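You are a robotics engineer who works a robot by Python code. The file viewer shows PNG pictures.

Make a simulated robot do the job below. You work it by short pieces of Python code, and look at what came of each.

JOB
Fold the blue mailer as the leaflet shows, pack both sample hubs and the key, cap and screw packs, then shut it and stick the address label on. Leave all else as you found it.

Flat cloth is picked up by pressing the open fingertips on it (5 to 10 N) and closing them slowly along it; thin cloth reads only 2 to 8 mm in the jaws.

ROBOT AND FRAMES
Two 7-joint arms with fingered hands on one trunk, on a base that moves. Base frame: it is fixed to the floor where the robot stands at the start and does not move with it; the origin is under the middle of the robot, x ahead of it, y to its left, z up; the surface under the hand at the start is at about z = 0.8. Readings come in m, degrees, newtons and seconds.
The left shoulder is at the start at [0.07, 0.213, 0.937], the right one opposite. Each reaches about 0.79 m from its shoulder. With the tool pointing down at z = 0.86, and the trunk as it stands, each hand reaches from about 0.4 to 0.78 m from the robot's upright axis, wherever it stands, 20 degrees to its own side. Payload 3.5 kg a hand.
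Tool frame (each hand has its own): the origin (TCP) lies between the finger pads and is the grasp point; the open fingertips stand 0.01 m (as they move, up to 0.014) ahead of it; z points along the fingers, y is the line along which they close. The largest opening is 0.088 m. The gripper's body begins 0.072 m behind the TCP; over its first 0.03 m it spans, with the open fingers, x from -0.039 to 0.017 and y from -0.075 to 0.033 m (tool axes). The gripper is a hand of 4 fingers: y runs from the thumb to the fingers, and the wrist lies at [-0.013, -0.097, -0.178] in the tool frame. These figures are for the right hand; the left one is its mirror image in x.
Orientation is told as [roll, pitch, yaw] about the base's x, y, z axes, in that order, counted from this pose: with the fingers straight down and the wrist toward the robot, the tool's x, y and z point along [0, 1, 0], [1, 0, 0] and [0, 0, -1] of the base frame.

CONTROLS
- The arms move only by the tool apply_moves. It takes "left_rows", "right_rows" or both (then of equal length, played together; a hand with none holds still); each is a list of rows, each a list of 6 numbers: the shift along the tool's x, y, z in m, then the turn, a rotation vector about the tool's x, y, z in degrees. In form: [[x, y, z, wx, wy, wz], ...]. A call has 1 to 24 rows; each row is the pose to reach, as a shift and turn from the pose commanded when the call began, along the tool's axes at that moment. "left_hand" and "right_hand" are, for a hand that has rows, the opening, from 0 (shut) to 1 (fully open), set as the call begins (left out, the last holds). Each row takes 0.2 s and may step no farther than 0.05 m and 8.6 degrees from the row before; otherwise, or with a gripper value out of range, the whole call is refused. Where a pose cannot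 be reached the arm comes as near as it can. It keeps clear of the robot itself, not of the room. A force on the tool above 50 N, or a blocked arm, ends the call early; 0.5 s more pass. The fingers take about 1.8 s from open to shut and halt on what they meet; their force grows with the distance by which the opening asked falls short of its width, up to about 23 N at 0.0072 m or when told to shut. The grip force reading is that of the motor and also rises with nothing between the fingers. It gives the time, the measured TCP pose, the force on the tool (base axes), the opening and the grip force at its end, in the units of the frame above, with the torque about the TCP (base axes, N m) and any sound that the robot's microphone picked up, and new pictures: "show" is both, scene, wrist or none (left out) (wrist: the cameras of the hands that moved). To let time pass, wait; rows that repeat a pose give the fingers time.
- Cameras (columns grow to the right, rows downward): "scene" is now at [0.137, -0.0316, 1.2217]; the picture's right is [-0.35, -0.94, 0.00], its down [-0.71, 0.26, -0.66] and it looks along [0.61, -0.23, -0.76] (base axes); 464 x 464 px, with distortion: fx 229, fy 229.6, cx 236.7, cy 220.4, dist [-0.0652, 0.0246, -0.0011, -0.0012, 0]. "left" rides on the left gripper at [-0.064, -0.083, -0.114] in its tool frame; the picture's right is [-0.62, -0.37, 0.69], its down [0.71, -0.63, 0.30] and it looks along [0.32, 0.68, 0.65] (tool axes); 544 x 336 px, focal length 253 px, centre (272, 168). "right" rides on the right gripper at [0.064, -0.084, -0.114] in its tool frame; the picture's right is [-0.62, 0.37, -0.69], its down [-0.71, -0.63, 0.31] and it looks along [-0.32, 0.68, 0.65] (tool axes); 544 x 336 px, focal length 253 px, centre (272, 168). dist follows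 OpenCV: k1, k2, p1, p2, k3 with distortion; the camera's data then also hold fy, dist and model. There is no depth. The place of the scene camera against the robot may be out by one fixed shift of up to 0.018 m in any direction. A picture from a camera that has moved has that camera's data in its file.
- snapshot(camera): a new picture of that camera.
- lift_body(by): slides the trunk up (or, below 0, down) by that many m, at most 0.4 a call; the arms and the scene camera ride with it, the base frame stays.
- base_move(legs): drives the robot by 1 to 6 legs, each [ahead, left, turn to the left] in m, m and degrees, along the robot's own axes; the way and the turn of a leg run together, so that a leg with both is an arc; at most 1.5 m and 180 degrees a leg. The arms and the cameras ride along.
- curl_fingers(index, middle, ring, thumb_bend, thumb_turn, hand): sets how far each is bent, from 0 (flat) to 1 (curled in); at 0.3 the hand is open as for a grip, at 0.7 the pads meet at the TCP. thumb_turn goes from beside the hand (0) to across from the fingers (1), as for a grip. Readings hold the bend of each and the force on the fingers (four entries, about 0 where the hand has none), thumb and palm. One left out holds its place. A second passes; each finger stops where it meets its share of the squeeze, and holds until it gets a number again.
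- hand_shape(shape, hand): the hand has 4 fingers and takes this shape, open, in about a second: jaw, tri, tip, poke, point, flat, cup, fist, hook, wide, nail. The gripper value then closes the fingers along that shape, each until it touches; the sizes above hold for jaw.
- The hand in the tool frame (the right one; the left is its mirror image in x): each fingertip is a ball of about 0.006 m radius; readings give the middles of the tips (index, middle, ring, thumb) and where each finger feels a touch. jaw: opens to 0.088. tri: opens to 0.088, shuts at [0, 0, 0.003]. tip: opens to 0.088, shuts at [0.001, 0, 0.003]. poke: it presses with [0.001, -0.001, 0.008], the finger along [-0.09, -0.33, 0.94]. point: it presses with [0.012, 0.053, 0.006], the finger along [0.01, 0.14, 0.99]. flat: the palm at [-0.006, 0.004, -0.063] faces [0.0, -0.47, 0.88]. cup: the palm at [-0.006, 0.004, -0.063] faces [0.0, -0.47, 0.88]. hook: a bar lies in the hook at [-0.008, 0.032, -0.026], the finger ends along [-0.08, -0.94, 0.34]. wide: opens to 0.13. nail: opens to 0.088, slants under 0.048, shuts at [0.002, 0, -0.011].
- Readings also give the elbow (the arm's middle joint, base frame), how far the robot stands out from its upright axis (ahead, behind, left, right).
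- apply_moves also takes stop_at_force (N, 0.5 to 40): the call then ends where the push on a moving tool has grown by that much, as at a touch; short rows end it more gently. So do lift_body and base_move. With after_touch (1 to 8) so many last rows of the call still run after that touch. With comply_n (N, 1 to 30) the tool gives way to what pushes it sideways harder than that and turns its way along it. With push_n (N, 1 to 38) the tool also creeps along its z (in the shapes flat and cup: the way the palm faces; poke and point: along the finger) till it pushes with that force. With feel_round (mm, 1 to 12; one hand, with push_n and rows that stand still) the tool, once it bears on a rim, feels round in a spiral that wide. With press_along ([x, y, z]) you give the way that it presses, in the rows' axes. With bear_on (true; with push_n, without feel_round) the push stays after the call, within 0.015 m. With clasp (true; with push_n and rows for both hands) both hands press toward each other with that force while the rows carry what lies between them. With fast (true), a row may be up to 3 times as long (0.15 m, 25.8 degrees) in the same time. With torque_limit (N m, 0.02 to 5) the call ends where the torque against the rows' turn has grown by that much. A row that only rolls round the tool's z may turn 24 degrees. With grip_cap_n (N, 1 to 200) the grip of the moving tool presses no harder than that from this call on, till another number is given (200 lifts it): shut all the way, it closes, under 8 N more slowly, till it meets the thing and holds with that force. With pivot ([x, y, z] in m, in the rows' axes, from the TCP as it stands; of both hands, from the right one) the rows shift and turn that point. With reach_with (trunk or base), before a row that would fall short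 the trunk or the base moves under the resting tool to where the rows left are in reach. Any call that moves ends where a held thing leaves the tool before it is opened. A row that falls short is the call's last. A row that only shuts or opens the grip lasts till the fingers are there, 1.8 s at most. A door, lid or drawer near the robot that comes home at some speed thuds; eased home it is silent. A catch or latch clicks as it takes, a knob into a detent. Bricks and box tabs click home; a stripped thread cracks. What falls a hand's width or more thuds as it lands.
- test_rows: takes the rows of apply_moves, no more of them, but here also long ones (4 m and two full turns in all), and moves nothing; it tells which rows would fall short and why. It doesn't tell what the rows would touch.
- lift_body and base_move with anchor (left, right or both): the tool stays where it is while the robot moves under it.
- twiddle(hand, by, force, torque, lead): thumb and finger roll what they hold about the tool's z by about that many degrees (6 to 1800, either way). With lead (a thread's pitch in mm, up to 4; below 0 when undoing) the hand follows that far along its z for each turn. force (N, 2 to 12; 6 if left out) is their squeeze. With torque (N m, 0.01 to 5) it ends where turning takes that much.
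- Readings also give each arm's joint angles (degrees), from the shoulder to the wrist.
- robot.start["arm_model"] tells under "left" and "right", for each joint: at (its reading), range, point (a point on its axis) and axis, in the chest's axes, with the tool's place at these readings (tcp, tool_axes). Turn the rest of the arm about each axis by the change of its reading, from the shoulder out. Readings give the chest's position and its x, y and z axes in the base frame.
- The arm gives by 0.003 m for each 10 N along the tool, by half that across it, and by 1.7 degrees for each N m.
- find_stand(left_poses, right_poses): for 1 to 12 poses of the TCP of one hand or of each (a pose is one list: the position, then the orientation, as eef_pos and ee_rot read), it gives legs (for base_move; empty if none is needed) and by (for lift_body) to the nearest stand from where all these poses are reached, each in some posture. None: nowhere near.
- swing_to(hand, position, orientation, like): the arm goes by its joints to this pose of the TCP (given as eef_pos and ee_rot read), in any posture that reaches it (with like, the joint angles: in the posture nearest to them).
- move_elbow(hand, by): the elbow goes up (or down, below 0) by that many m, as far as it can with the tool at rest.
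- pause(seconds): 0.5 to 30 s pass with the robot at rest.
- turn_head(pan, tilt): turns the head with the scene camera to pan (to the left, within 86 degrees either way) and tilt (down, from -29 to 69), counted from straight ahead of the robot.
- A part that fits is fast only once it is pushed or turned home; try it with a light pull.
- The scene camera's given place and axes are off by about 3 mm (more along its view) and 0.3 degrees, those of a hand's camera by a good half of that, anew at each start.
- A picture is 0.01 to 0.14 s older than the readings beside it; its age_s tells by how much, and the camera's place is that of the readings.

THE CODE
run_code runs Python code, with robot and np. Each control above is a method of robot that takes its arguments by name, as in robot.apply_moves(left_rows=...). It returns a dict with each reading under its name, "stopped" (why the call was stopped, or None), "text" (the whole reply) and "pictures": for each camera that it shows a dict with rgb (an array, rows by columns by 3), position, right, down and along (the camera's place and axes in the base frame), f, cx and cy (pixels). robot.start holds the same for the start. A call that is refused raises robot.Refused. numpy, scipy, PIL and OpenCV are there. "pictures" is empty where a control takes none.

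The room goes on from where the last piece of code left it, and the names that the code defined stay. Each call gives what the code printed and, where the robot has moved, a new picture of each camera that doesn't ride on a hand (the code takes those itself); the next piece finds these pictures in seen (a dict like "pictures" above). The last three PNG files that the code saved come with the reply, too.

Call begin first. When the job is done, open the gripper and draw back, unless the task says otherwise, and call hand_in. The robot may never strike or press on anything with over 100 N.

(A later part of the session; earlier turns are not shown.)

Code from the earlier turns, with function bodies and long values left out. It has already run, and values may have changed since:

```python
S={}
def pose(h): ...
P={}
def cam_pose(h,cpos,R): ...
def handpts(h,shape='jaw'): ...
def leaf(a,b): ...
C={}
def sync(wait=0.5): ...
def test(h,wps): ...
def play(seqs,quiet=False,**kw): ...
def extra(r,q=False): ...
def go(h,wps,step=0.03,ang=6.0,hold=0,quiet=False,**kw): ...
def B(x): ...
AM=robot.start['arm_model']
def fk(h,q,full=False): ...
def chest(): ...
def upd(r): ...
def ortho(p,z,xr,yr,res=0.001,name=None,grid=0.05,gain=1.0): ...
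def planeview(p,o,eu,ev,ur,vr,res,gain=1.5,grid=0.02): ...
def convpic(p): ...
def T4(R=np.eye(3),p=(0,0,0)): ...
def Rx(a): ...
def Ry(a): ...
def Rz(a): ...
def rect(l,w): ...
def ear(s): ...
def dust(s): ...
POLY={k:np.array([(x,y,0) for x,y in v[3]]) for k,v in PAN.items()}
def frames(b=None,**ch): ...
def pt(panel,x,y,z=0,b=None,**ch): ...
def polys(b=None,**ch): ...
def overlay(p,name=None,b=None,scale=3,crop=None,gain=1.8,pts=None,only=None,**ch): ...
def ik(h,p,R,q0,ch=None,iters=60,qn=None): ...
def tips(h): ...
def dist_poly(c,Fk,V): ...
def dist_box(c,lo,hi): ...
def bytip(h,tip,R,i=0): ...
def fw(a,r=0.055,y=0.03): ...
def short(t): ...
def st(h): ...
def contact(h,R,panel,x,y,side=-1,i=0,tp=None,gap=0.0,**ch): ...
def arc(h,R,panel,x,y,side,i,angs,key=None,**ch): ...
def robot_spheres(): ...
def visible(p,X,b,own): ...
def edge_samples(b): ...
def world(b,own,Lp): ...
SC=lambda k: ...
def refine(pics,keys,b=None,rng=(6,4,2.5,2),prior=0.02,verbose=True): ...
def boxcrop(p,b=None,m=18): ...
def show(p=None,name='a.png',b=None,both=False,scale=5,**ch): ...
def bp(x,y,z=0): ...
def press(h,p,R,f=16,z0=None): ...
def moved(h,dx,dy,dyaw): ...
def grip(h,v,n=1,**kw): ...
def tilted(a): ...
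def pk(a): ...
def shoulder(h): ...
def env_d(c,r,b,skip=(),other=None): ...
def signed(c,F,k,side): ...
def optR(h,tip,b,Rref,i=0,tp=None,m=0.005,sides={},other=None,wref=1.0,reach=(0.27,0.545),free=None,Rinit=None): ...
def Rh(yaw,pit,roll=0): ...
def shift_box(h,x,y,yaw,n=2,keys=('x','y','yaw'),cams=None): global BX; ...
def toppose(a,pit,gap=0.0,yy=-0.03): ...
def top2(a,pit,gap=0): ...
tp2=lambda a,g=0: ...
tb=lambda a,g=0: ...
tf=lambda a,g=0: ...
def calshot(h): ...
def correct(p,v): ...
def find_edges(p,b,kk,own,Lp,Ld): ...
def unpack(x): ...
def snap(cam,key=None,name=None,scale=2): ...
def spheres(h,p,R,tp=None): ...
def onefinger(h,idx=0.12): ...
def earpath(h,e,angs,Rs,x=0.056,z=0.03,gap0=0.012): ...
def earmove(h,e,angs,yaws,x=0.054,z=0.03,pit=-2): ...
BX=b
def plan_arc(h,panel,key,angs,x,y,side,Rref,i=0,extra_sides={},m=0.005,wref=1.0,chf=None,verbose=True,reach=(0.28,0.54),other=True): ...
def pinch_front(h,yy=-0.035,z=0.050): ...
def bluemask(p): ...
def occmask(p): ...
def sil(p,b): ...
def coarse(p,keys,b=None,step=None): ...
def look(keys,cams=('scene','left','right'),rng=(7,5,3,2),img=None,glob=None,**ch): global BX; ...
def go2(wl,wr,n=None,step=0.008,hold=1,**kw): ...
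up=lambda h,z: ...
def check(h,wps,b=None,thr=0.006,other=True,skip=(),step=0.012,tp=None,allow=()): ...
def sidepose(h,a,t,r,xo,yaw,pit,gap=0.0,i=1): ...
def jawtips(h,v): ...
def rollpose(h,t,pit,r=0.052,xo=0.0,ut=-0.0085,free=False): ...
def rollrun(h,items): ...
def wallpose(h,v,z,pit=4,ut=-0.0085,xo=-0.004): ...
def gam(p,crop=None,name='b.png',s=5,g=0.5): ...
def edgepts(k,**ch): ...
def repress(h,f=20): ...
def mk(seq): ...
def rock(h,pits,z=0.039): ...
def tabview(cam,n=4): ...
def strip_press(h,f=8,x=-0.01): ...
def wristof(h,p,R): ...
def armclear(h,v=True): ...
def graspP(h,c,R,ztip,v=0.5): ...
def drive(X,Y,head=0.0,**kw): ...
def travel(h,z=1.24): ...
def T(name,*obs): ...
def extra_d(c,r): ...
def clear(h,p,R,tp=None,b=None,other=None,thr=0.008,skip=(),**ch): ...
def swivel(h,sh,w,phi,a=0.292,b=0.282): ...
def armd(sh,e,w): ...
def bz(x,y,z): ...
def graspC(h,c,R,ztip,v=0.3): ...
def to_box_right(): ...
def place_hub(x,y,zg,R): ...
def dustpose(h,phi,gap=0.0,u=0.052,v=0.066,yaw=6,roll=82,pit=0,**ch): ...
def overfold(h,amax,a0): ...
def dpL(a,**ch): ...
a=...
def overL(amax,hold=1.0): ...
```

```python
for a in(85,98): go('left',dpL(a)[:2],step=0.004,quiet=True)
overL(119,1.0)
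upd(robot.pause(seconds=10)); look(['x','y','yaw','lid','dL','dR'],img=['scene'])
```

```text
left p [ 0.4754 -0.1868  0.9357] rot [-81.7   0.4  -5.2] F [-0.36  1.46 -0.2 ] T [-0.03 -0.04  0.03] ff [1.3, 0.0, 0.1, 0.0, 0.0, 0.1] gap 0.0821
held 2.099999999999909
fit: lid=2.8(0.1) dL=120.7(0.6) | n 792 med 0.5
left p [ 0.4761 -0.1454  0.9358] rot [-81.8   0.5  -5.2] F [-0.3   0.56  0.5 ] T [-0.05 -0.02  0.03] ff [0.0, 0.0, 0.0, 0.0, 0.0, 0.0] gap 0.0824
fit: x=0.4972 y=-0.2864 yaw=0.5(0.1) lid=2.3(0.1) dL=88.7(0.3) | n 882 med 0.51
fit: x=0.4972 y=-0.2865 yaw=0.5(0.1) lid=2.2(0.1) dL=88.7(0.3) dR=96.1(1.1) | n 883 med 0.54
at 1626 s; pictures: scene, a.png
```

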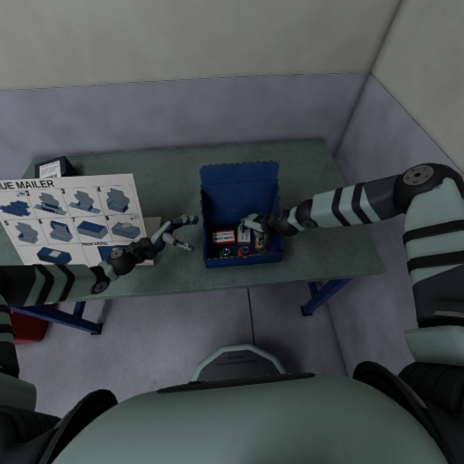

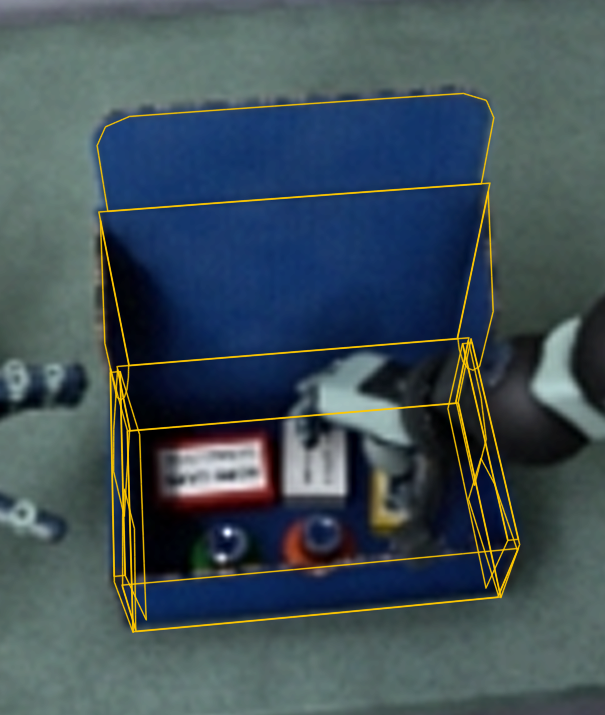

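```python
sync()
w=[(C['left'][0]+[-0.05,0.015,0.01],C['left'][1]),(np.array([0.40,-0.09,1.0]),Rh(-20,0,-40)),(np.array([0.41,-0.075,1.03]),Rh(-55,-10,-5))]
if check('left',w,thr=0.015): go('left',w,quiet=True,step=0.02); armclear('left')
go('right',up('right',0.015),step=0.005,quiet=True)
w=[(bz(-0.015,-0.02,0.90),Rh(30,-2,0)),(bz(-0.04,-0.02,0.97),Rh(20,-3,0)),(bz(-0.03,-0.01,1.12),Rh(5,-10,0))]
if check('right',w,thr=0.01): go('right',w,quiet=True,step=0.02); armclear('right')
grip('right',0.4,2)
look(['x','y','yaw','back','lid','dR','dL','tuck','front'],img=['scene','left'])
def tuckpose(psi,pit,d=0.047,y=-0.005,**ch):
    R=Rh(BX['yaw'],pit); return pt('tuck',d,y,0,tuck=psi,**ch)-R@np.array([0,0,0.003]),R
TS=[(0,0),(5,-22),(15,-38),(30,-50),(45,-58),(60,-65),(75,-72),(88,-76),(100,-79)]
for psi,pit in TS:
    p,R=tuckpose(psi,pit); print(psi,pit,p.round(3),clear('right',p,R,tp=jawtips('right',0.02),other=C['left'],thr=0.012,tuck=psi))
print(short(test('right',[tuckpose(*t) for t in TS])))
```

```text
every row is in reach 
 arm left elbow [0.19 0.21 1.36] {'box': 0.28, 'table': 0.341, 'leaf': 0.226, 'wall': 0.759} q [147.  54.  15. 129.   5.  -7. -78.]
   near [ 0.505 -0.318  0.855] dR:flange 8
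   every row is in reach 
 arm right elbow [ 0.26 -0.52  1.43] {'box': 0.244, 'table': 0.424, 'leaf': 0.416, 'wall': 0.265} q [137.  19.  63. 127.  64.  17.  11.]
fit: x=0.4992 y=-0.2863 yaw=0.8(0.1) back=89.2(0.4) lid=2.6(0.6) dR=94.7(0.5) dL=90.1(0.2) tuck=2.0(0.7) front=88.1(0.2) | n 1337 med 0.58
0 0 [ 0.571 -0.29   1.079] tuck:middle_tip 0,index_tip 0,ring_tip 0
5 -22 [ 0.566 -0.29   1.078] tuck:ring_tip -1,index_tip 0,middle_tip 0
15 -38 [ 0.557 -0.29   1.076] tuck:ring_tip -1,index_tip -0,ring -0
30 -50 [ 0.545 -0.291  1.071] tuck:ring_tip -1,index_tip -0,middle_tip 0
45 -58 [ 0.536 -0.291  1.063] tuck:ring_tip -1,index_tip 0,middle_tip 0
60 -65 [ 0.528 -0.291  1.052] tuck:ring_tip -0,index_tip 0,middle_tip 0
75 -72 [ 0.524 -0.291  1.04 ] tuck:middle_tip 0,index_tip 0,ring_tip 0
88 -76 [ 0.523 -0.291  1.03 ] tuck:middle_tip -0,index_tip -0,thumb_tip 0
100 -79 [ 0.524 -0.291  1.02 ] tuck:middle_tip -1,index_tip -1,thumb_tip -0
right hand would fall short: row 4, 5, 6, 7, 8, 9 (row 4: the arm would meet the robot's body; short by 0.005 m and 4.0 degrees; another posture of the arm reaches the last pose; with reach_with the robot looks for a place from which the rows are in reach)
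at 1637 s; pictures: scene, a.png, b.png
```

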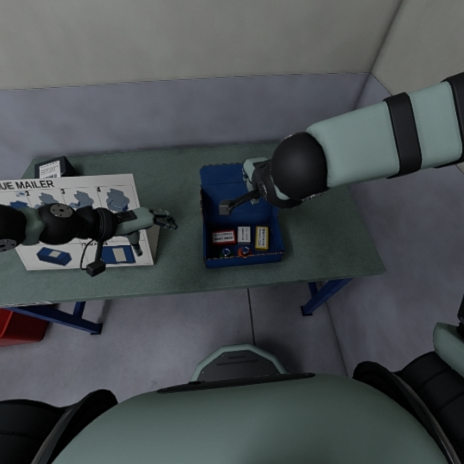

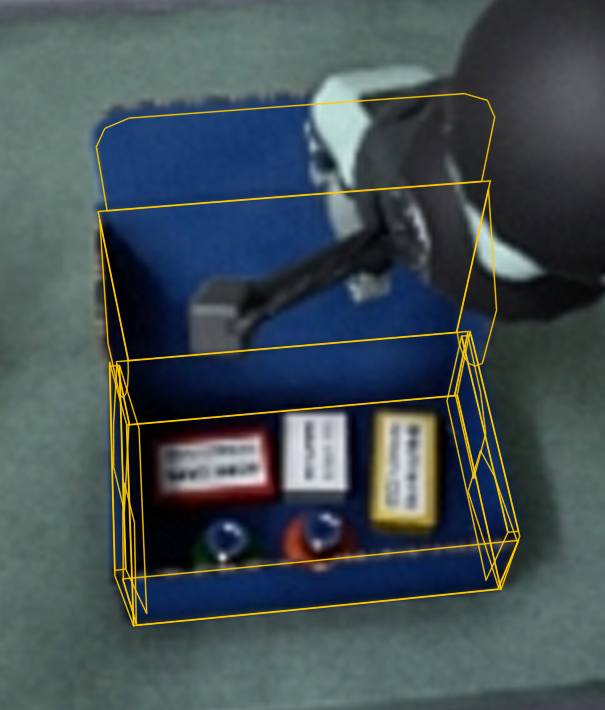

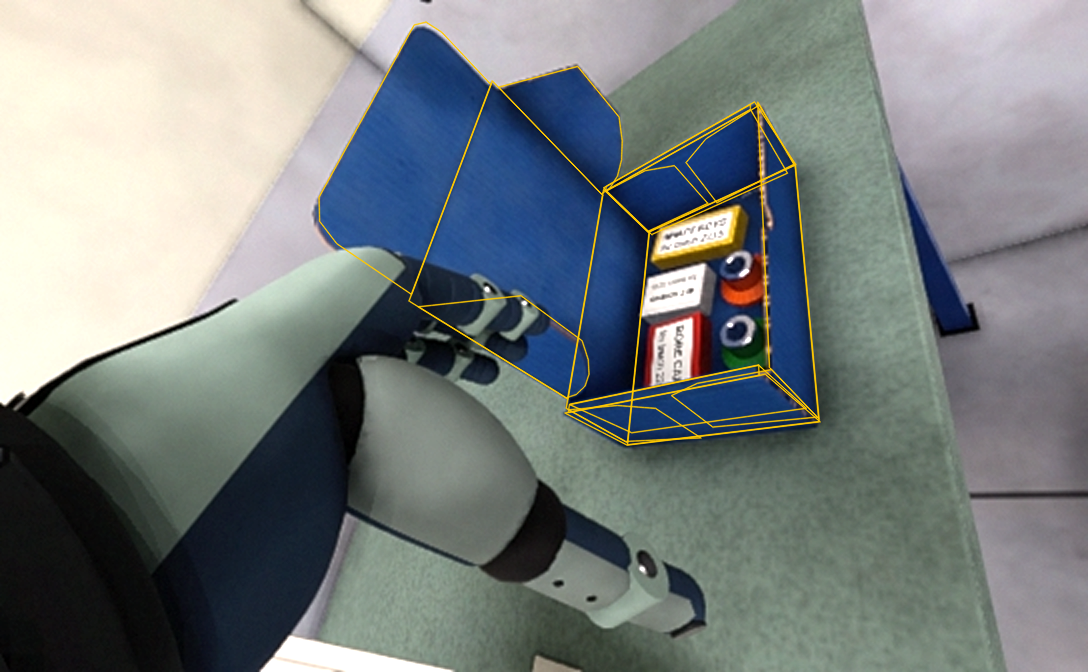

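```python
drive(-0.10,-0.17,0,anchor='both'); armclear('left');armclear('right')
r=upd(robot.turn_head(pan=-10,tilt=50)); sync()
look(['x','y','yaw','lid','tuck'],img=[])
p0,R0_=tuckpose(BX['tuck'],-BX['lid']-BX['tuck'])
print(short(test('right',[(p0+[0,0,0.06],R0_),(p0,R0_)]+[tuckpose(*t) for t in TS[1:]])))
print(check('right',[(p0+[-0.05,0,0.07],R0_),(p0+[0,0,0.06],R0_),(p0,R0_)],thr=0.008))
```

```text
drive None [-0.099 -0.172  1.225] -0.2 
 arm left elbow [0.18 0.19 1.37] {'box': 0.276, 'table': 0.341, 'leaf': 0.224, 'wall': 0.826} q [130.  35.  30. 109.   0.  -9. -66.]
 arm right elbow [ 0.17 -0.51  1.39] {'box': 0.243, 'table': 0.425, 'leaf': 0.419, 'wall': 0.275} q [131.  31.  56. 110.  52.  16. -19.]
fit: x=0.5006 y=-0.2877 yaw=0.9(0.1) lid=2.6(0.1) tuck=0.6(0.7) | n 1434 med 0.5
every row is in reach
   every row is in reach 
True
at 1642 s; pictures: scene
```

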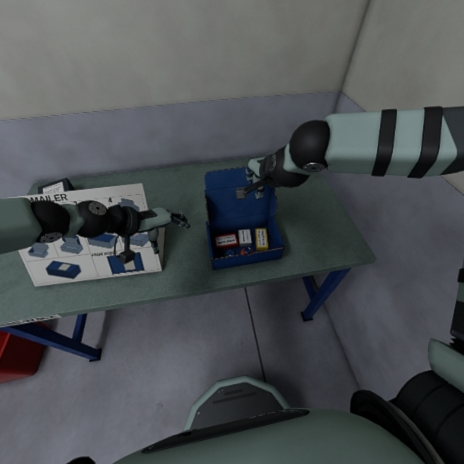

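```python
go('right',[(p0+[-0.05,0,0.07],R0_),(p0+[0,0,0.06],R0_)],step=0.02,quiet=True)
go('right',(p0,R0_),step=0.01,quiet=True,hold=1)
grip('right',0.0,4,grip_cap_n=200); st('right')
look(['x','y','yaw','lid','tuck'],img=[])
LID0=BX['lid']; B0=dict(BX)
def tp_(psi,pit,**ch):
    R=Rh(B0['yaw'],pit); return pt('tuck',0.047,-0.005,0,b=B0,tuck=psi,**ch)-R@np.array([0,0,0.003]),R
for psi,pit in TS[1:4]:
    r=go('right',tp_(psi,pit),step=0.003,ang=3,quiet=True,hold=1,stop_at_force=18); print(psi,end=' '); st('right')
    look(['x','y','yaw','back','lid','tuck'],cams=('scene','left'),img=['left'],tuck=psi*0.8)
    if r['stopped'] or abs(BX['lid']-LID0)>7: break
```

```text
right p [ 0.5712 -0.2918  1.0761] rot [-0.1 -3.3  0.9] F [-0.32 -0.46 -0.7 ] T [0.04 0.01 0.08] ff [13.9, 4.2, 4.7, 0.0, 22.8, 0.0] gap 0.0
fit: x=0.5006 y=-0.2868 yaw=1.1(0.0) lid=4.9(0.1) tuck=-3.9(0.3) | n 1339 med 0.5
5 right p [ 0.5593 -0.291   1.076 ] rot [  0.  -21.8   1. ] F [ 0.09 -1.1   0.  ] T [-0.03  0.16  0.07] ff [15.5, 3.5, 5.2, 0.1, 24.5, 0.0] gap 0.0
fit: x=0.5018 y=-0.2876 yaw=0.9(0.1) back=89.3(0.4) lid=4.9(0.7) tuck=6.8(0.8) | n 1079 med 0.41
15 right p [ 0.5505 -0.2897  1.0749] rot [ -0.3 -37.3   1.3] F [-1.23  0.08 -0.4 ] T [0.   0.26 0.08] ff [17.5, 3.3, 5.2, 0.0, 27.0, 0.1] gap 0.0
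fit: x=0.5047 y=-0.2870 yaw=1.1(0.1) back=89.4(0.4) lid=5.4(0.7) tuck=17.4(0.8) | n 990 med 0.45
30 right p [ 0.5386 -0.2907  1.0695] rot [  0.  -49.6   1.4] F [-1.2  -1.23  4.  ] T [-0.03  0.33  0.09] ff [17.4, 4.2, 5.8, 0.0, 26.8, 0.1] gap 0.0
fit: x=0.5047 y=-0.2866 yaw=1.3(0.1) back=89.2(0.4) lid=7.1(0.7) tuck=26.6(0.7) | n 903 med 0.43
at 1654 s; pictures: scene, a.png
```

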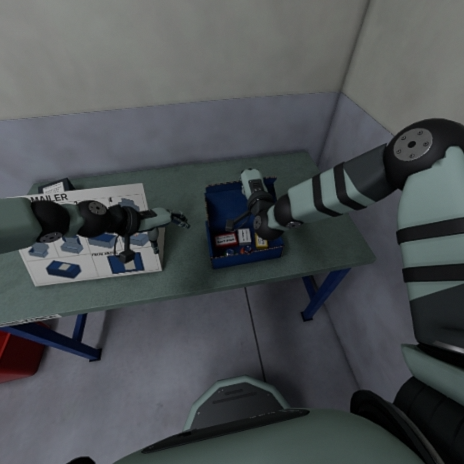

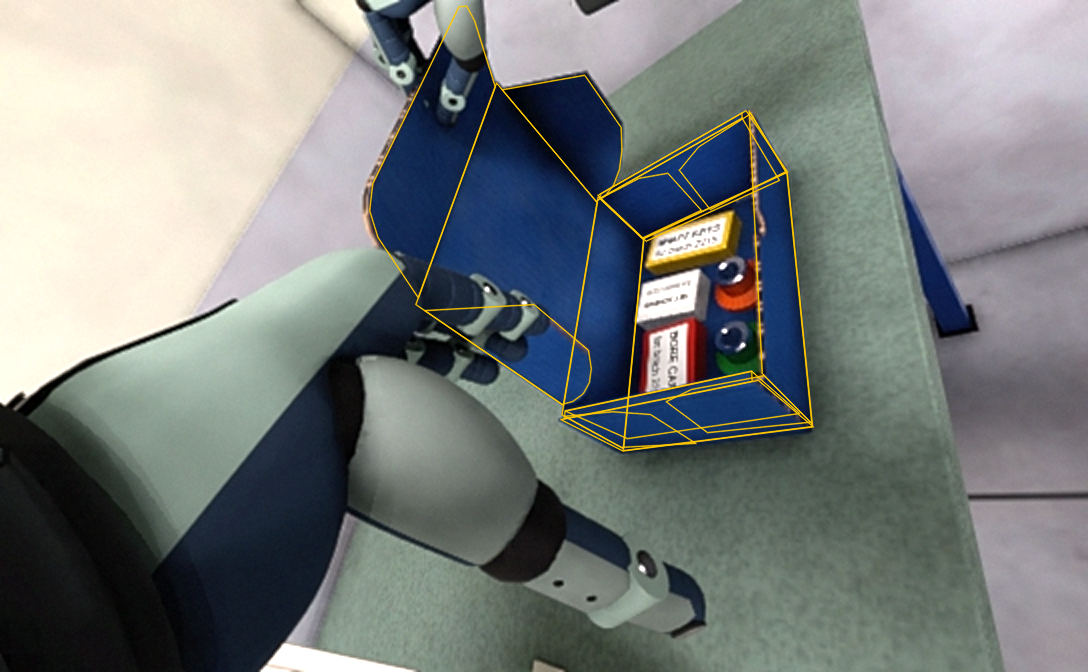

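```python
B0.update(x=0.504,lid=4.0)
for psi,pit in [(45,-57),(60,-64),(75,-71),(88,-76)]:
    r=go('right',tp_(psi,pit),step=0.003,ang=3,quiet=True,hold=1,stop_at_force=18); print(psi,end=' '); st('right')
    look(['x','y','yaw','back','lid','tuck'],cams=('scene','left'),img=['left'],tuck=BX['tuck']+14)
    if r['stopped'] or abs(BX['lid']-LID0)>9: break
armclear('right')
```

```text
45 right p [ 0.5346 -0.2904  1.0653] rot [ -0.  -56.9   1.1] F [-1.81  0.49  6.4 ] T [-0.11  0.1   0.13] ff [15.3, 5.6, 6.6, 0.0, 24.5, 0.1] gap 0.0
fit: x=0.5046 y=-0.2867 yaw=1.3(0.1) back=89.4(0.4) lid=3.8(0.7) tuck=41.5(0.5) | n 961 med 0.52
60 right p [ 0.5271 -0.2893  1.057 ] rot [  0.  -64.3   1.5] F [-2.22 -0.09  8.8 ] T [-0.14 -0.    0.06] ff [13.7, 6.7, 6.9, 0.1, 21.8, 0.0] gap 0.0
fit: x=0.5046 y=-0.2861 yaw=1.3(0.1) back=89.0(0.4) lid=5.3(0.6) tuck=54.2(0.4) | n 928 med 0.39
75 right p [ 0.5239 -0.2902  1.0416] rot [ -1.1 -71.4   2.3] F [-1.87 -0.33  7.6 ] T [-0.1  -0.03  0.06] ff [14.8, 6.6, 5.5, 0.0, 20.7, 0.0] gap 0.0
fit: x=0.5044 y=-0.2856 yaw=1.2(0.1) back=83.5(0.6) lid=13.7(0.9) tuck=66.3(0.7) | n 917 med 0.53
88 right p [ 0.5214 -0.2918  1.032 ] rot [ -1.1 -76.5   2.1] F [-1.69  0.92  6.7 ] T [-0.13 -0.09  0.09] ff [16.1, 7.4, 4.8, 0.1, 21.1, 0.0] gap 0.0
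fit: x=0.5044 y=-0.2860 yaw=1.2(0.1) back=87.7(0.5) lid=6.1(0.7) tuck=85.0(0.4) | n 907 med 0.41
 arm right elbow [ 0.26 -0.36  1.26] {'box': 0.096, 'table': 0.136, 'leaf': 0.318, 'wall': 0.402} q [103.  -4.   9.  95.  -4. 106. -14.]
at 1659 s; pictures: scene, a.png
```

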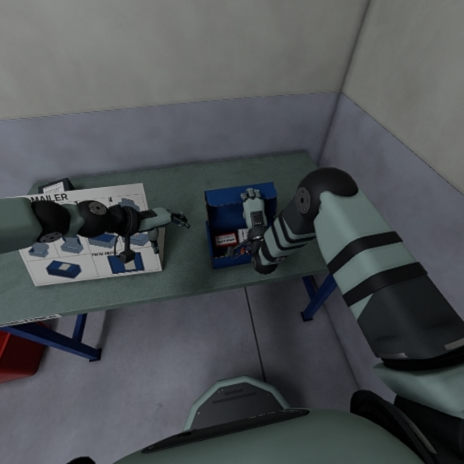

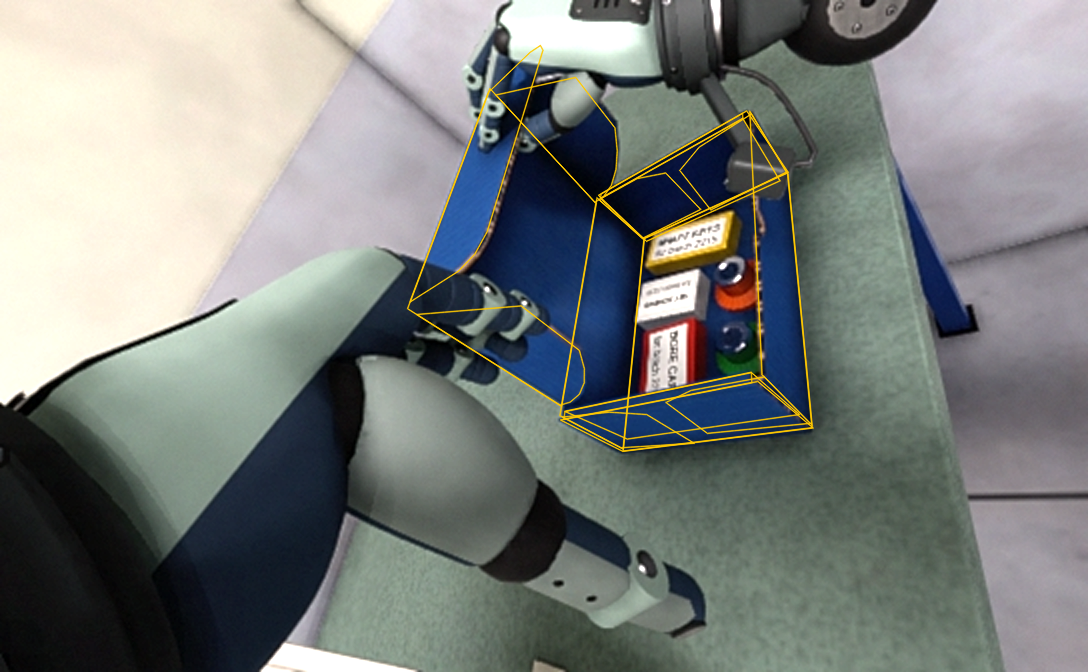

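```python
r=go('right',tp_(103,-76),step=0.003,ang=3,quiet=True,hold=1,stop_at_force=12); st('right')
pics=[snap('scene'),snap('left')]
r=go('right',tp_(88,-74),step=0.004,ang=3,quiet=True)
r=go('right',tp_(73,-70),step=0.004,ang=3,quiet=True,hold=1); st('right')
b=refine(pics,['back','lid','tuck'],b=dict(BX,tuck=99)); show(pics[1],'c.png',b)
grip('right',0.3,3); st('right')
p,R=C['right']; go('right',(p-R[:,2]*0.06,R),step=0.01,quiet=True,hold=1)
look(['x','y','yaw','back','lid','tuck','dL','dR'],img=['left','right'],tuck=68)
```

```text
right p [ 0.5241 -0.2906  1.0255] rot [ -2.2 -77.7   2.9] F [-1.96  0.16 15.4 ] T [-0.27 -0.52 -0.05] ff [19.7, 12.5, 7.1, 0.0, 24.2, 0.0] gap 0.0
right p [ 0.5241 -0.2897  1.0419] rot [ -0.4 -70.3   1.6] F [-1.34  1.79  2.1 ] T [-0.05  0.01  0.05] ff [14.2, 4.2, 4.3, 0.1, 21.0, 0.1] gap 0.0
fit: back=88.3(0.4) lid=4.5(0.6) tuck=94.7(0.4) | n 878 med 0.38
right p [ 0.5237 -0.2916  1.0403] rot [ -0.4 -70.1   1.5] F [-0.2  -0.04 -0.8 ] T [-0.    0.02 -0.04] ff [0.0, 0.0, 0.0, 0.1, 0.0, 0.0] gap 0.0269
fit: x=0.5046 y=-0.2864 yaw=1.3(0.1) back=87.6(0.4) lid=6.1(0.6) tuck=64.1(0.3) dL=87.4(0.5) dR=91.2(0.9) | n 1103 med 0.51
at 1667 s; pictures: scene, c.png, a.png, b.png
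```

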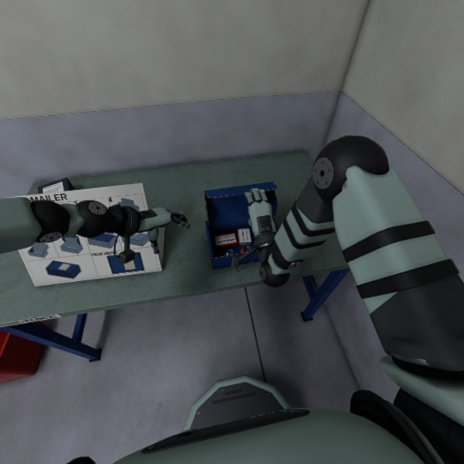

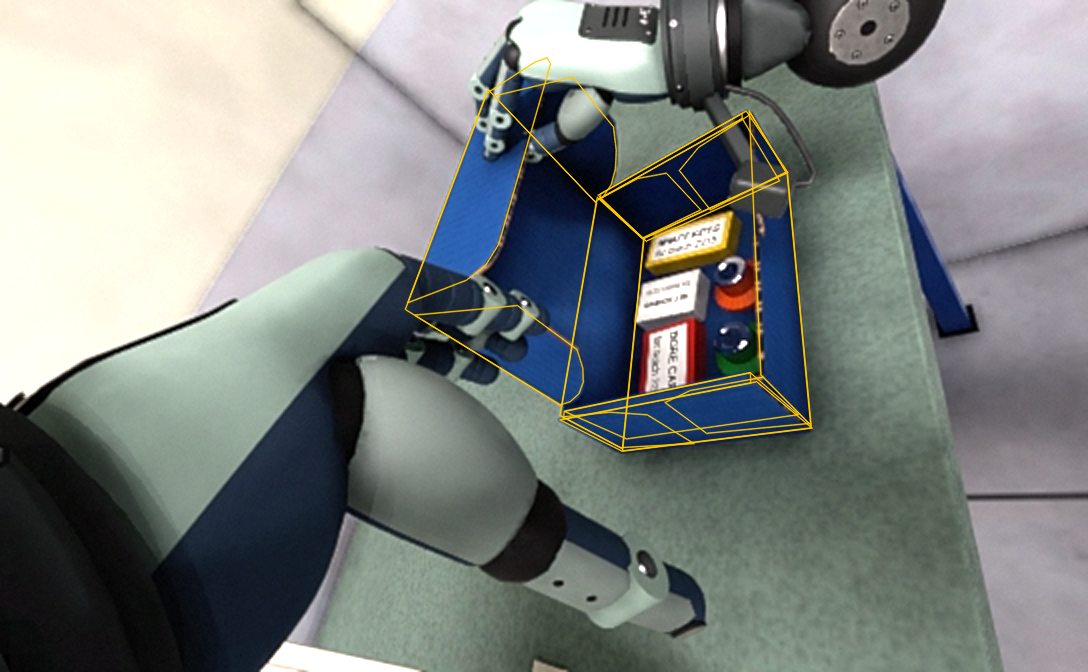

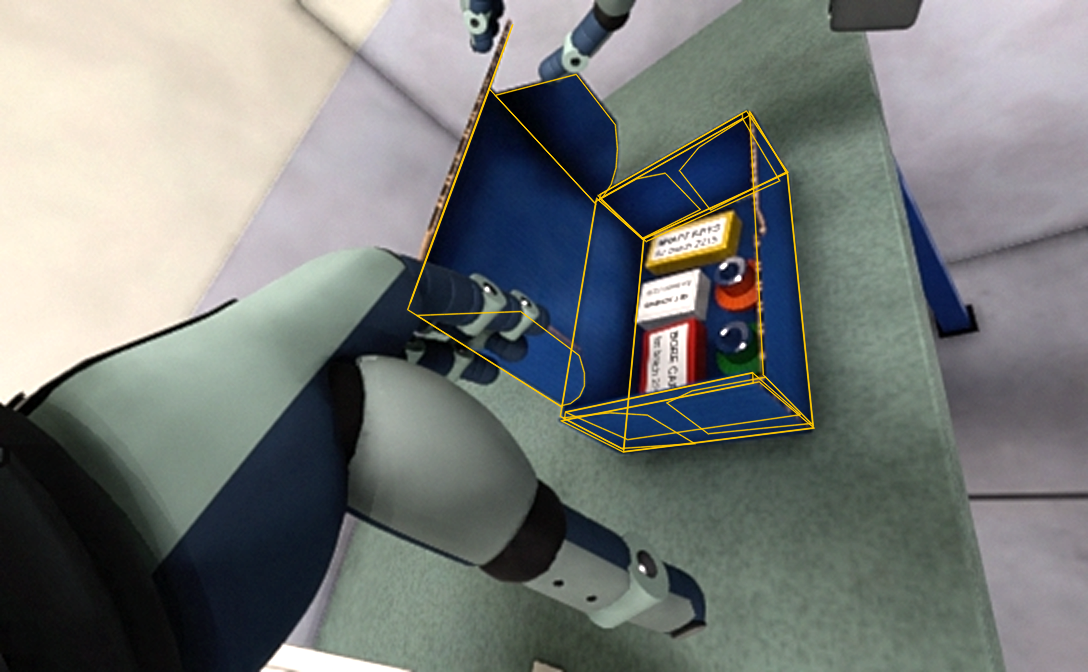

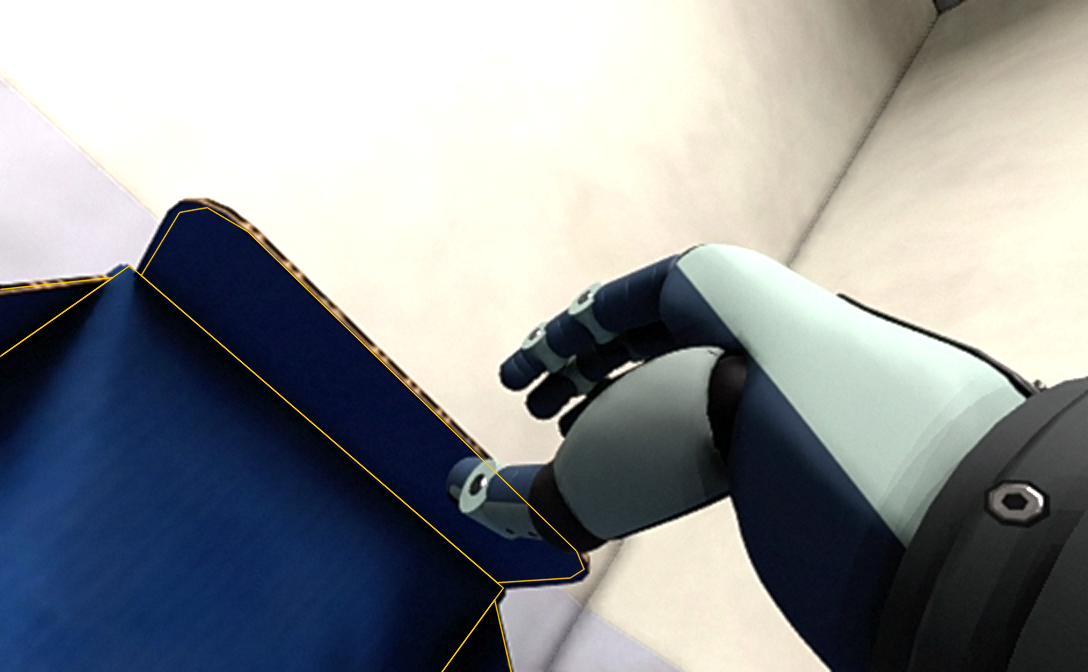

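```python
def closepose(th,s,psi=None,d=0.052,alpha=None,v=1.0,y=-0.004,off=0.0073,b=None):
    b=dict(BX if b is None else b); b['lid']=th
    if psi is not None: b['tuck']=psi
    F=pt('lid',0.15-s,y,-off,b=b); thw=th+b['back']-90
    if alpha is None:
        T_=pt('tuck',d,y,-off,b=b); u=Rz(-b['yaw'])@(F-T_); D=np.linalg.norm(u)
        pit=-np.degrees(np.arctan2(u[2],u[0])); v=float(np.clip((D-0.0125)/0.088,0,1))
    else: pit=alpha-thw
    R=Rh(b['yaw'],pit); tp=jawtips('right',v)
    return F-R@((tp[0]+tp[1])/2),R,v,b,tp,pit
ST1=[(6,0.016,14),(14,0.019,18),(22,0.022,24),(30,0.026,31),(38,0.029,40),(45,0.032,50)]
for th,s,al in ST1:
    p,R,v,b,tp,pit=closepose(th,s,alpha=al); print(th,p.round(3),round(pit),v,clear('right',p,R,tp=tp,b=b,thr=0.012,other=C['left']))
ST2=[(47,64,0.032),(49,75,0.032),(52,86,0.032),(55,96,0.032),(58,104,0.032),(62,105,0.032),(66,105,0.032),(70,103,0.032)]
for th,psi,s in ST2:
    p,R,v,b,tp,pit=closepose(th,s,psi); tip=(pt('tuck',0.071,0,0,b=b)-bp(0,0,0))@frames()['base'][:3,:3]
    print(th,psi,p.round(3),round(pit),round(v,2),tip.round(4),clear('right',p,R,tp=tp,b=b,thr=0.012,other=C['left']))
print((pt('front',0.077,0.05,0)-bp(0,0,0))@frames()['base'][:3,:3])
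```

```text
6 [ 0.535 -0.288  1.024] 10 1.0 lid:middle_tip 1,index_tip 1,index 1 | tuck:index 2,ring 3,middle 4
14 [ 0.516 -0.288  1.016] 6 1.0 lid:middle_tip 1,index_tip 1,ring_tip 1 | tuck:index 3,ring 4,middle 7
22 [ 0.499 -0.289  1.007] 4 1.0 lid:middle_tip 0,index_tip 1,ring_tip 1 | tuck:index 6,thumb 6,ring 7
30 [ 0.484 -0.289  0.997] 3 1.0 lid:middle_tip 0,index_tip 1,ring_tip 1 | tuck:thumb 3,thumb_tip 8,index 9
38 [ 0.471 -0.289  0.987] 4 1.0 lid:middle_tip 0,index_tip 1,ring_tip 2 | tuck:thumb_tip 1,thumb 3
45 [ 0.461 -0.289  0.979] 7 1.0 lid:middle_tip 0,index_tip 1,ring_tip 2 | tuck:thumb_tip 10
47 64 [ 0.468 -0.289  0.974] 6 0.76 [-0.0925 -0.      0.161 ] lid:middle_tip 1,index_tip 1,ring_tip 3 | tuck:thumb_tip 2,thumb 8
49 75 [ 0.466 -0.289  0.966] -3 0.73 [-0.0893 -0.      0.1427] lid:middle_tip 0,index_tip 1,ring_tip 2 | tuck:thumb_tip 2,thumb 7
52 86 [ 0.464 -0.289  0.955] -13 0.68 [-0.0838  0.      0.1233] lid:middle_tip 0,index_tip 1,ring_tip 2 | tuck:thumb_tip 2,thumb 7
55 96 [ 0.463 -0.289  0.946] -23 0.64 [-0.076  -0.      0.1073] lid:middle_tip 0,index_tip 1,ring_tip 2 | tuck:thumb_tip 1,thumb 7
58 104 [ 0.462 -0.289  0.937] -32 0.6 [-0.0684 -0.      0.095 ] lid:middle_tip 1,index_tip 1,ring_tip 2 | tuck:thumb_tip 2,thumb 7
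62 105 [ 0.459 -0.289  0.928] -36 0.59 [-0.0681  0.      0.0843] lid:middle_tip 1,index_tip 1,ring_tip 2 | tuck:thumb_tip 2,thumb 7
66 105 [ 0.456 -0.29   0.919] -40 0.59 [-0.0682 -0.      0.0739] lid:middle_tip 1,index_tip 1,ring_tip 2 | tuck:thumb_tip 2,thumb 7
70 103 [ 0.453 -0.29   0.91 ] -43 0.6 [-0.0701 -0.      0.0639] front:thumb_tip 2,thumb 4 | lid:middle_tip 0,index_tip 1,ring_tip 2 | tuck:thumb_tip 1,thumb 7
[-0.0796 -0.05    0.077 ]
at 1667 s; pictures: none, as the robot has not moved
```

```python
ST1=[(BX['lid'],0.014,16),(14,0.014,24),(22,0.014,36),(30,0.015,49),(38,0.022,52),(45,0.032,51)]
B0=dict(BX); PS=[closepose(th,s,alpha=al,b=B0) for th,s,al in ST1]
for p,R,v,b,tp,pit in PS: print(b['lid'],p.round(3),round(pit),v,clear('right',p,R,tp=tp,b=b,thr=0.012,other=C['left']))
p0,R0_=PS[0][:2]
grip('right',1.0,3)
p,R=C['right']
w=[(p+[-0.02,0,0.07],Rh(0,-55)),(np.array([0.50,-0.289,1.15]),Rh(0,-15)),(p0+[0.007,0,0.08],R0_),(p0+[0.007,0,0],R0_)]
print(short(test('right',w+[x[:2] for x in PS])))
ok=check('right',w,thr=0.010)
```

```text
6.149730138502402 [ 0.535 -0.288  1.027] 12 1.0 lid:middle_tip 1,index_tip 1,ring_tip 1 | tuck:index 2,ring 3,middle 4
14 [ 0.516 -0.288  1.026] 12 1.0 lid:middle_tip 0,index_tip 1,ring_tip 1 | tuck:index 4,ring 5,middle 6
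22 [ 0.498 -0.289  1.025] 16 1.0 lid:middle_tip 0,index_tip 1,ring_tip 2 | tuck:index 6,ring 7,middle 8
30 [ 0.483 -0.289  1.022] 21 1.0 lid:middle_tip 0,index_tip 1,ring_tip 2 | tuck:index 8,ring 9,middle 9
38 [ 0.469 -0.289  1.003] 16 1.0 lid:middle_tip 0,index_tip 1,ring_tip 2
45 [ 0.461 -0.289  0.98 ] 8 1.0 lid:middle_tip 0,index_tip 1,ring_tip 2 | tuck:thumb_tip 11
right hand would fall short: row 2, 3, 4, 5, 6, 7, 8, 9 (row 2: joint 3, 5 at its end (1 is at the shoulder); short by 0.031 m and 24.0 degrees; another posture of the arm reaches the last pose; with reach_with the robot looks for a place from which the rows are in reach)
   near [ 0.542 -0.288  1.05 ] lid:index_tip 8 | tuck:index_tip 8
   near [ 0.542 -0.288  1.039] lid:index_tip 6,index 6,middle_tip 8 | tuck:index 6,index_tip 7,thumb 7
   near [ 0.542 -0.288  1.027] lid:index_tip 5,index 5,middle_tip 7 | tuck:thumb 4,index 6
   right hand would fall short: row 2, 3, 4 (row 2: joint 3, 5 at its end (1 is at the shoulder); short by 0.031 m and 24.0 degrees; another posture of the arm reaches the last pose; with reach_with the robot looks for a place from which the rows are in reach)
at 1670 s; pictures: scene
```

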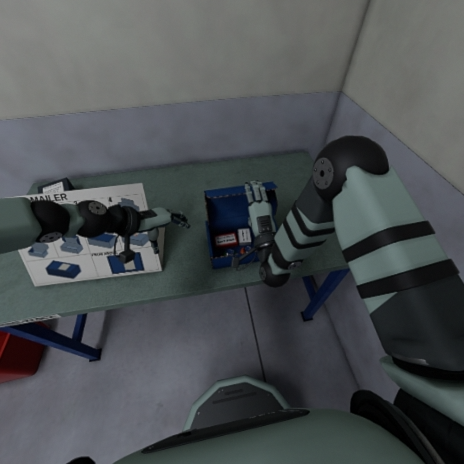

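```python
print(S['right_joint angles'],AM['right']['range']); armclear('right')
p,R=C['right']
w=[(p+[-0.03,0,0.02],R),(np.array([0.44,-0.36,1.12]),Rh(0,-55))]
if check('right',w,thr=0.01):
    go('right',w,quiet=True,step=0.02); armclear('right')
    for tgt in([(np.array([0.46,-0.42,1.17]),Rh(10,-25))],[(np.array([0.46,-0.42,1.17]),Rh(10,-25)),(np.array([0.50,-0.289,1.15]),Rh(0,-15)),(p0+[0.007,0,0.08],R0_),(p0+[0.007,0,0],R0_)]+[x[:2] for x in PS]): print(short(test('right',tgt)))
```

```text
[114.1, -2.2, 11.3, 115.2, -7.0, 108.8, -17.3] [[-66.0, 170.0], [-23.0, 147.0], [-147.0, 147.0], [2.0, 144.0], [-84.0, 84.0], [-115.0, 115.0], [-172.0, 172.0]]
 arm right elbow [ 0.25 -0.37  1.32] {'box': 0.173, 'table': 0.2, 'leaf': 0.363, 'wall': 0.401} q [114.  -2.  11. 115.  -7. 109. -17.]
   every row is in reach 
 arm right elbow [ 0.18 -0.4   1.43] {'box': 0.241, 'table': 0.317, 'leaf': 0.464, 'wall': 0.385} q [140.   3.   2. 134.  -6.  86. -10.]
every row is in reach
every row is in reach
at 1675 s; pictures: scene
```

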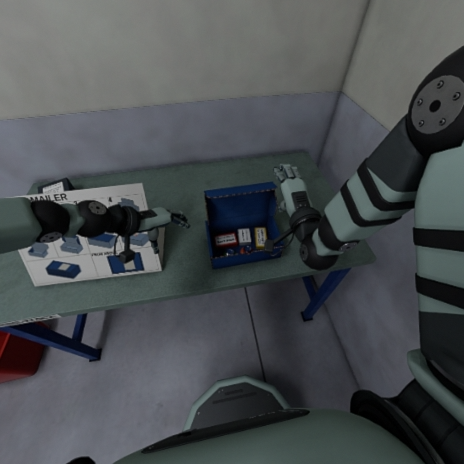

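```python
w=[(np.array([0.46,-0.42,1.17]),Rh(10,-25)),(np.array([0.50,-0.289,1.15]),Rh(0,-15)),(p0+[0.006,0,0.08],R0_),(p0+[0.006,0,0],R0_)]
if check('right',w,thr=0.004):
    go('right',w[:3],quiet=True,step=0.02,hold=1); armclear('right')
    print(short(test('right',[w[3]]+[x[:2] for x in PS]+[closepose(th,s,psi)[:2] for th,psi,s in ST2])))
    print((w[2][0]-pose('right')[0]).round(4))
    go('right',w[3],quiet=True,step=0.008,hold=1,stop_at_force=4); st('right')
    for p,R,v,b,tp,pit in PS[:4]:
        r=go('right',(p,R),quiet=True,step=0.004,ang=3,hold=1); print(b['lid'],(p-pose('right')[0]).round(4),end=' '); st('right')
        look(['x','y','yaw','back','lid','tuck'],cams=('scene','left'),img=['left'],lid=b['lid'])
        if abs(BX['x']-B0['x'])>0.006 or sum(S['right_finger forces'])>5: break
```

```text
every row is in reach 
 arm right elbow [ 0.2  -0.34  1.4 ] {'box': 0.202, 'table': 0.455, 'leaf': 0.351, 'wall': 0.402} q [132.  -8.   5.  66.   2. -41.   6.]
every row is in reach
[-0.0013 -0.0007  0.0008]
right p [ 0.5419 -0.2871  1.0255] rot [ 0.  12.3  1.4] F [-0.32 -0.46 -0.3 ] T [-0.01 -0.04  0.01] ff [0.0, 0.0, 0.1, 0.1, 0.4, 0.0] gap 0.0811
6.149730138502402 [0.0006 0.0003 0.0019] right p [ 0.534  -0.288   1.0254] rot [ 0.1 12.3  1.4] F [ 0.07 -0.39  0.8 ] T [-0.    0.07  0.01] ff [0.3, 0.0, 0.1, 0.0, 0.0, 0.0] gap 0.0802
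fit: x=0.5047 y=-0.2870 yaw=1.3(0.1) back=89.1(0.3) lid=3.0(0.6) tuck=65.7(0.4) | n 1181 med 0.47
14 [ 0.0006 -0.0006  0.0005] right p [ 0.5154 -0.2875  1.0254] rot [ 0.  12.3  1.4] F [ 1.21 -0.5  -0.2 ] T [-0.05  0.02 -0.03] ff [1.1, 0.0, 0.1, 0.1, 0.1, 0.1] gap 0.0798
fit: x=0.5047 y=-0.2871 yaw=1.2(0.1) back=85.4(0.4) lid=17.2(0.7) tuck=57.9(0.5) | n 1202 med 0.6
22 [-0.0006  0.0011  0.0002] right p [ 0.4991 -0.2896  1.0249] rot [-0.1 16.3  1.3] F [1.91 0.14 1.4 ] T [ 0.   -0.06  0.01] ff [0.9, 0.9, 0.0, 0.1, 0.1, 0.0] gap 0.0804
fit: x=0.5047 y=-0.2871 yaw=1.1(0.1) back=89.8(0.2) lid=16.9(0.4) tuck=62.5(0.3) | n 1174 med 0.39
30 [0.0007 0.0003 0.0015] right p [ 0.482  -0.2892  1.0201] rot [-0.3 21.1  1.3] F [ 1.96 -0.16  1.  ] T [ 0.02 -0.05  0.01] ff [1.5, 0.5, 0.0, 0.1, 0.1, 0.0] gap 0.0797
fit: x=0.5046 y=-0.2869 yaw=1.2(0.1) back=89.7(0.3) lid=25.1(0.4) tuck=65.7(0.3) | n 1132 med 0.38
at 1702 s; pictures: scene, a.png
```

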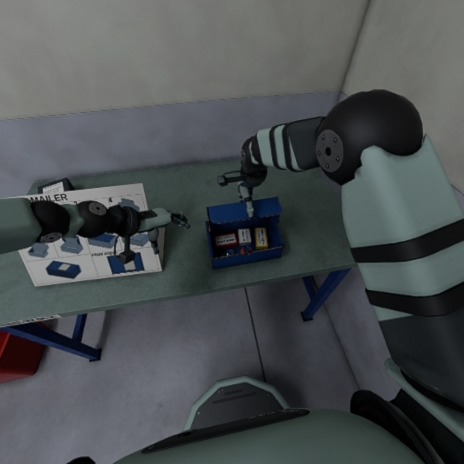

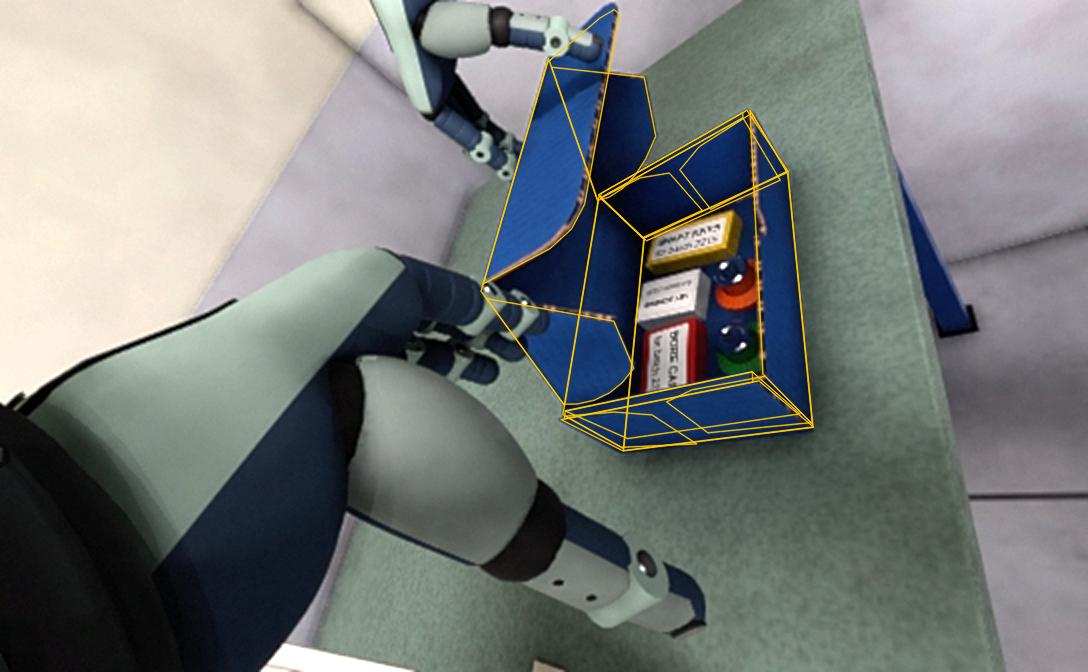

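```python
B0=dict(BX)
for th,s,al in[(33,0.02,50),(39,0.026,52),(45,0.032,51)]:
    p,R,v,b,tp,pit=closepose(th,s,alpha=al,b=B0)
    r=go('right',(p,R),quiet=True,step=0.004,ang=3,hold=1); print(th,(p-pose('right')[0]).round(4),end=' '); st('right')
    if sum(S['right_finger forces'])>5: break
look(['x','y','yaw','back','lid','tuck','front','dL','dR'],cams=('scene','left','right'),img=['left','right'],lid=th-2)
gam(P['last_left'],(230,30,430,240),'c.png',5,0.6)
```

```text
33 [-0.0001 -0.0008  0.0021] right p [ 0.4707 -0.2888  1.0066] rot [-0.2 17.5  1.4] F [1.61 1.2  0.6 ] T [ 0.06 -0.04  0.  ] ff [2.0, 0.1, 0.0, 0.1, 0.1, 0.1] gap 0.0786
39 [-0.0009  0.0002  0.0004] right p [ 0.4628 -0.29    0.9929] rot [ 0.  13.4  1.4] F [ 0.99 -0.43  1.9 ] T [ 0.01 -0.08  0.03] ff [1.7, 0.1, 0.1, 0.1, 0.0, 0.0] gap 0.0795
45 [ 0.0005 -0.0014  0.0002] right p [ 0.4541 -0.2885  0.9748] rot [-0.1  6.2  1.3] F [ 0.37 -0.34  1.7 ] T [ 0.03 -0.07  0.01] ff [1.8, 0.0, 0.1, 0.0, 0.0, 0.1] gap 0.0797
fit: x=0.5015 y=-0.2844 yaw=1.3(0.1) back=89.7(0.2) lid=46.3(0.3) tuck=61.2(0.4) front=90.9(0.2) dL=92.9(0.5) dR=91.2(35.0) | n 994 med 0.76
at 1711 s; pictures: scene, a.png, b.png, c.png
```

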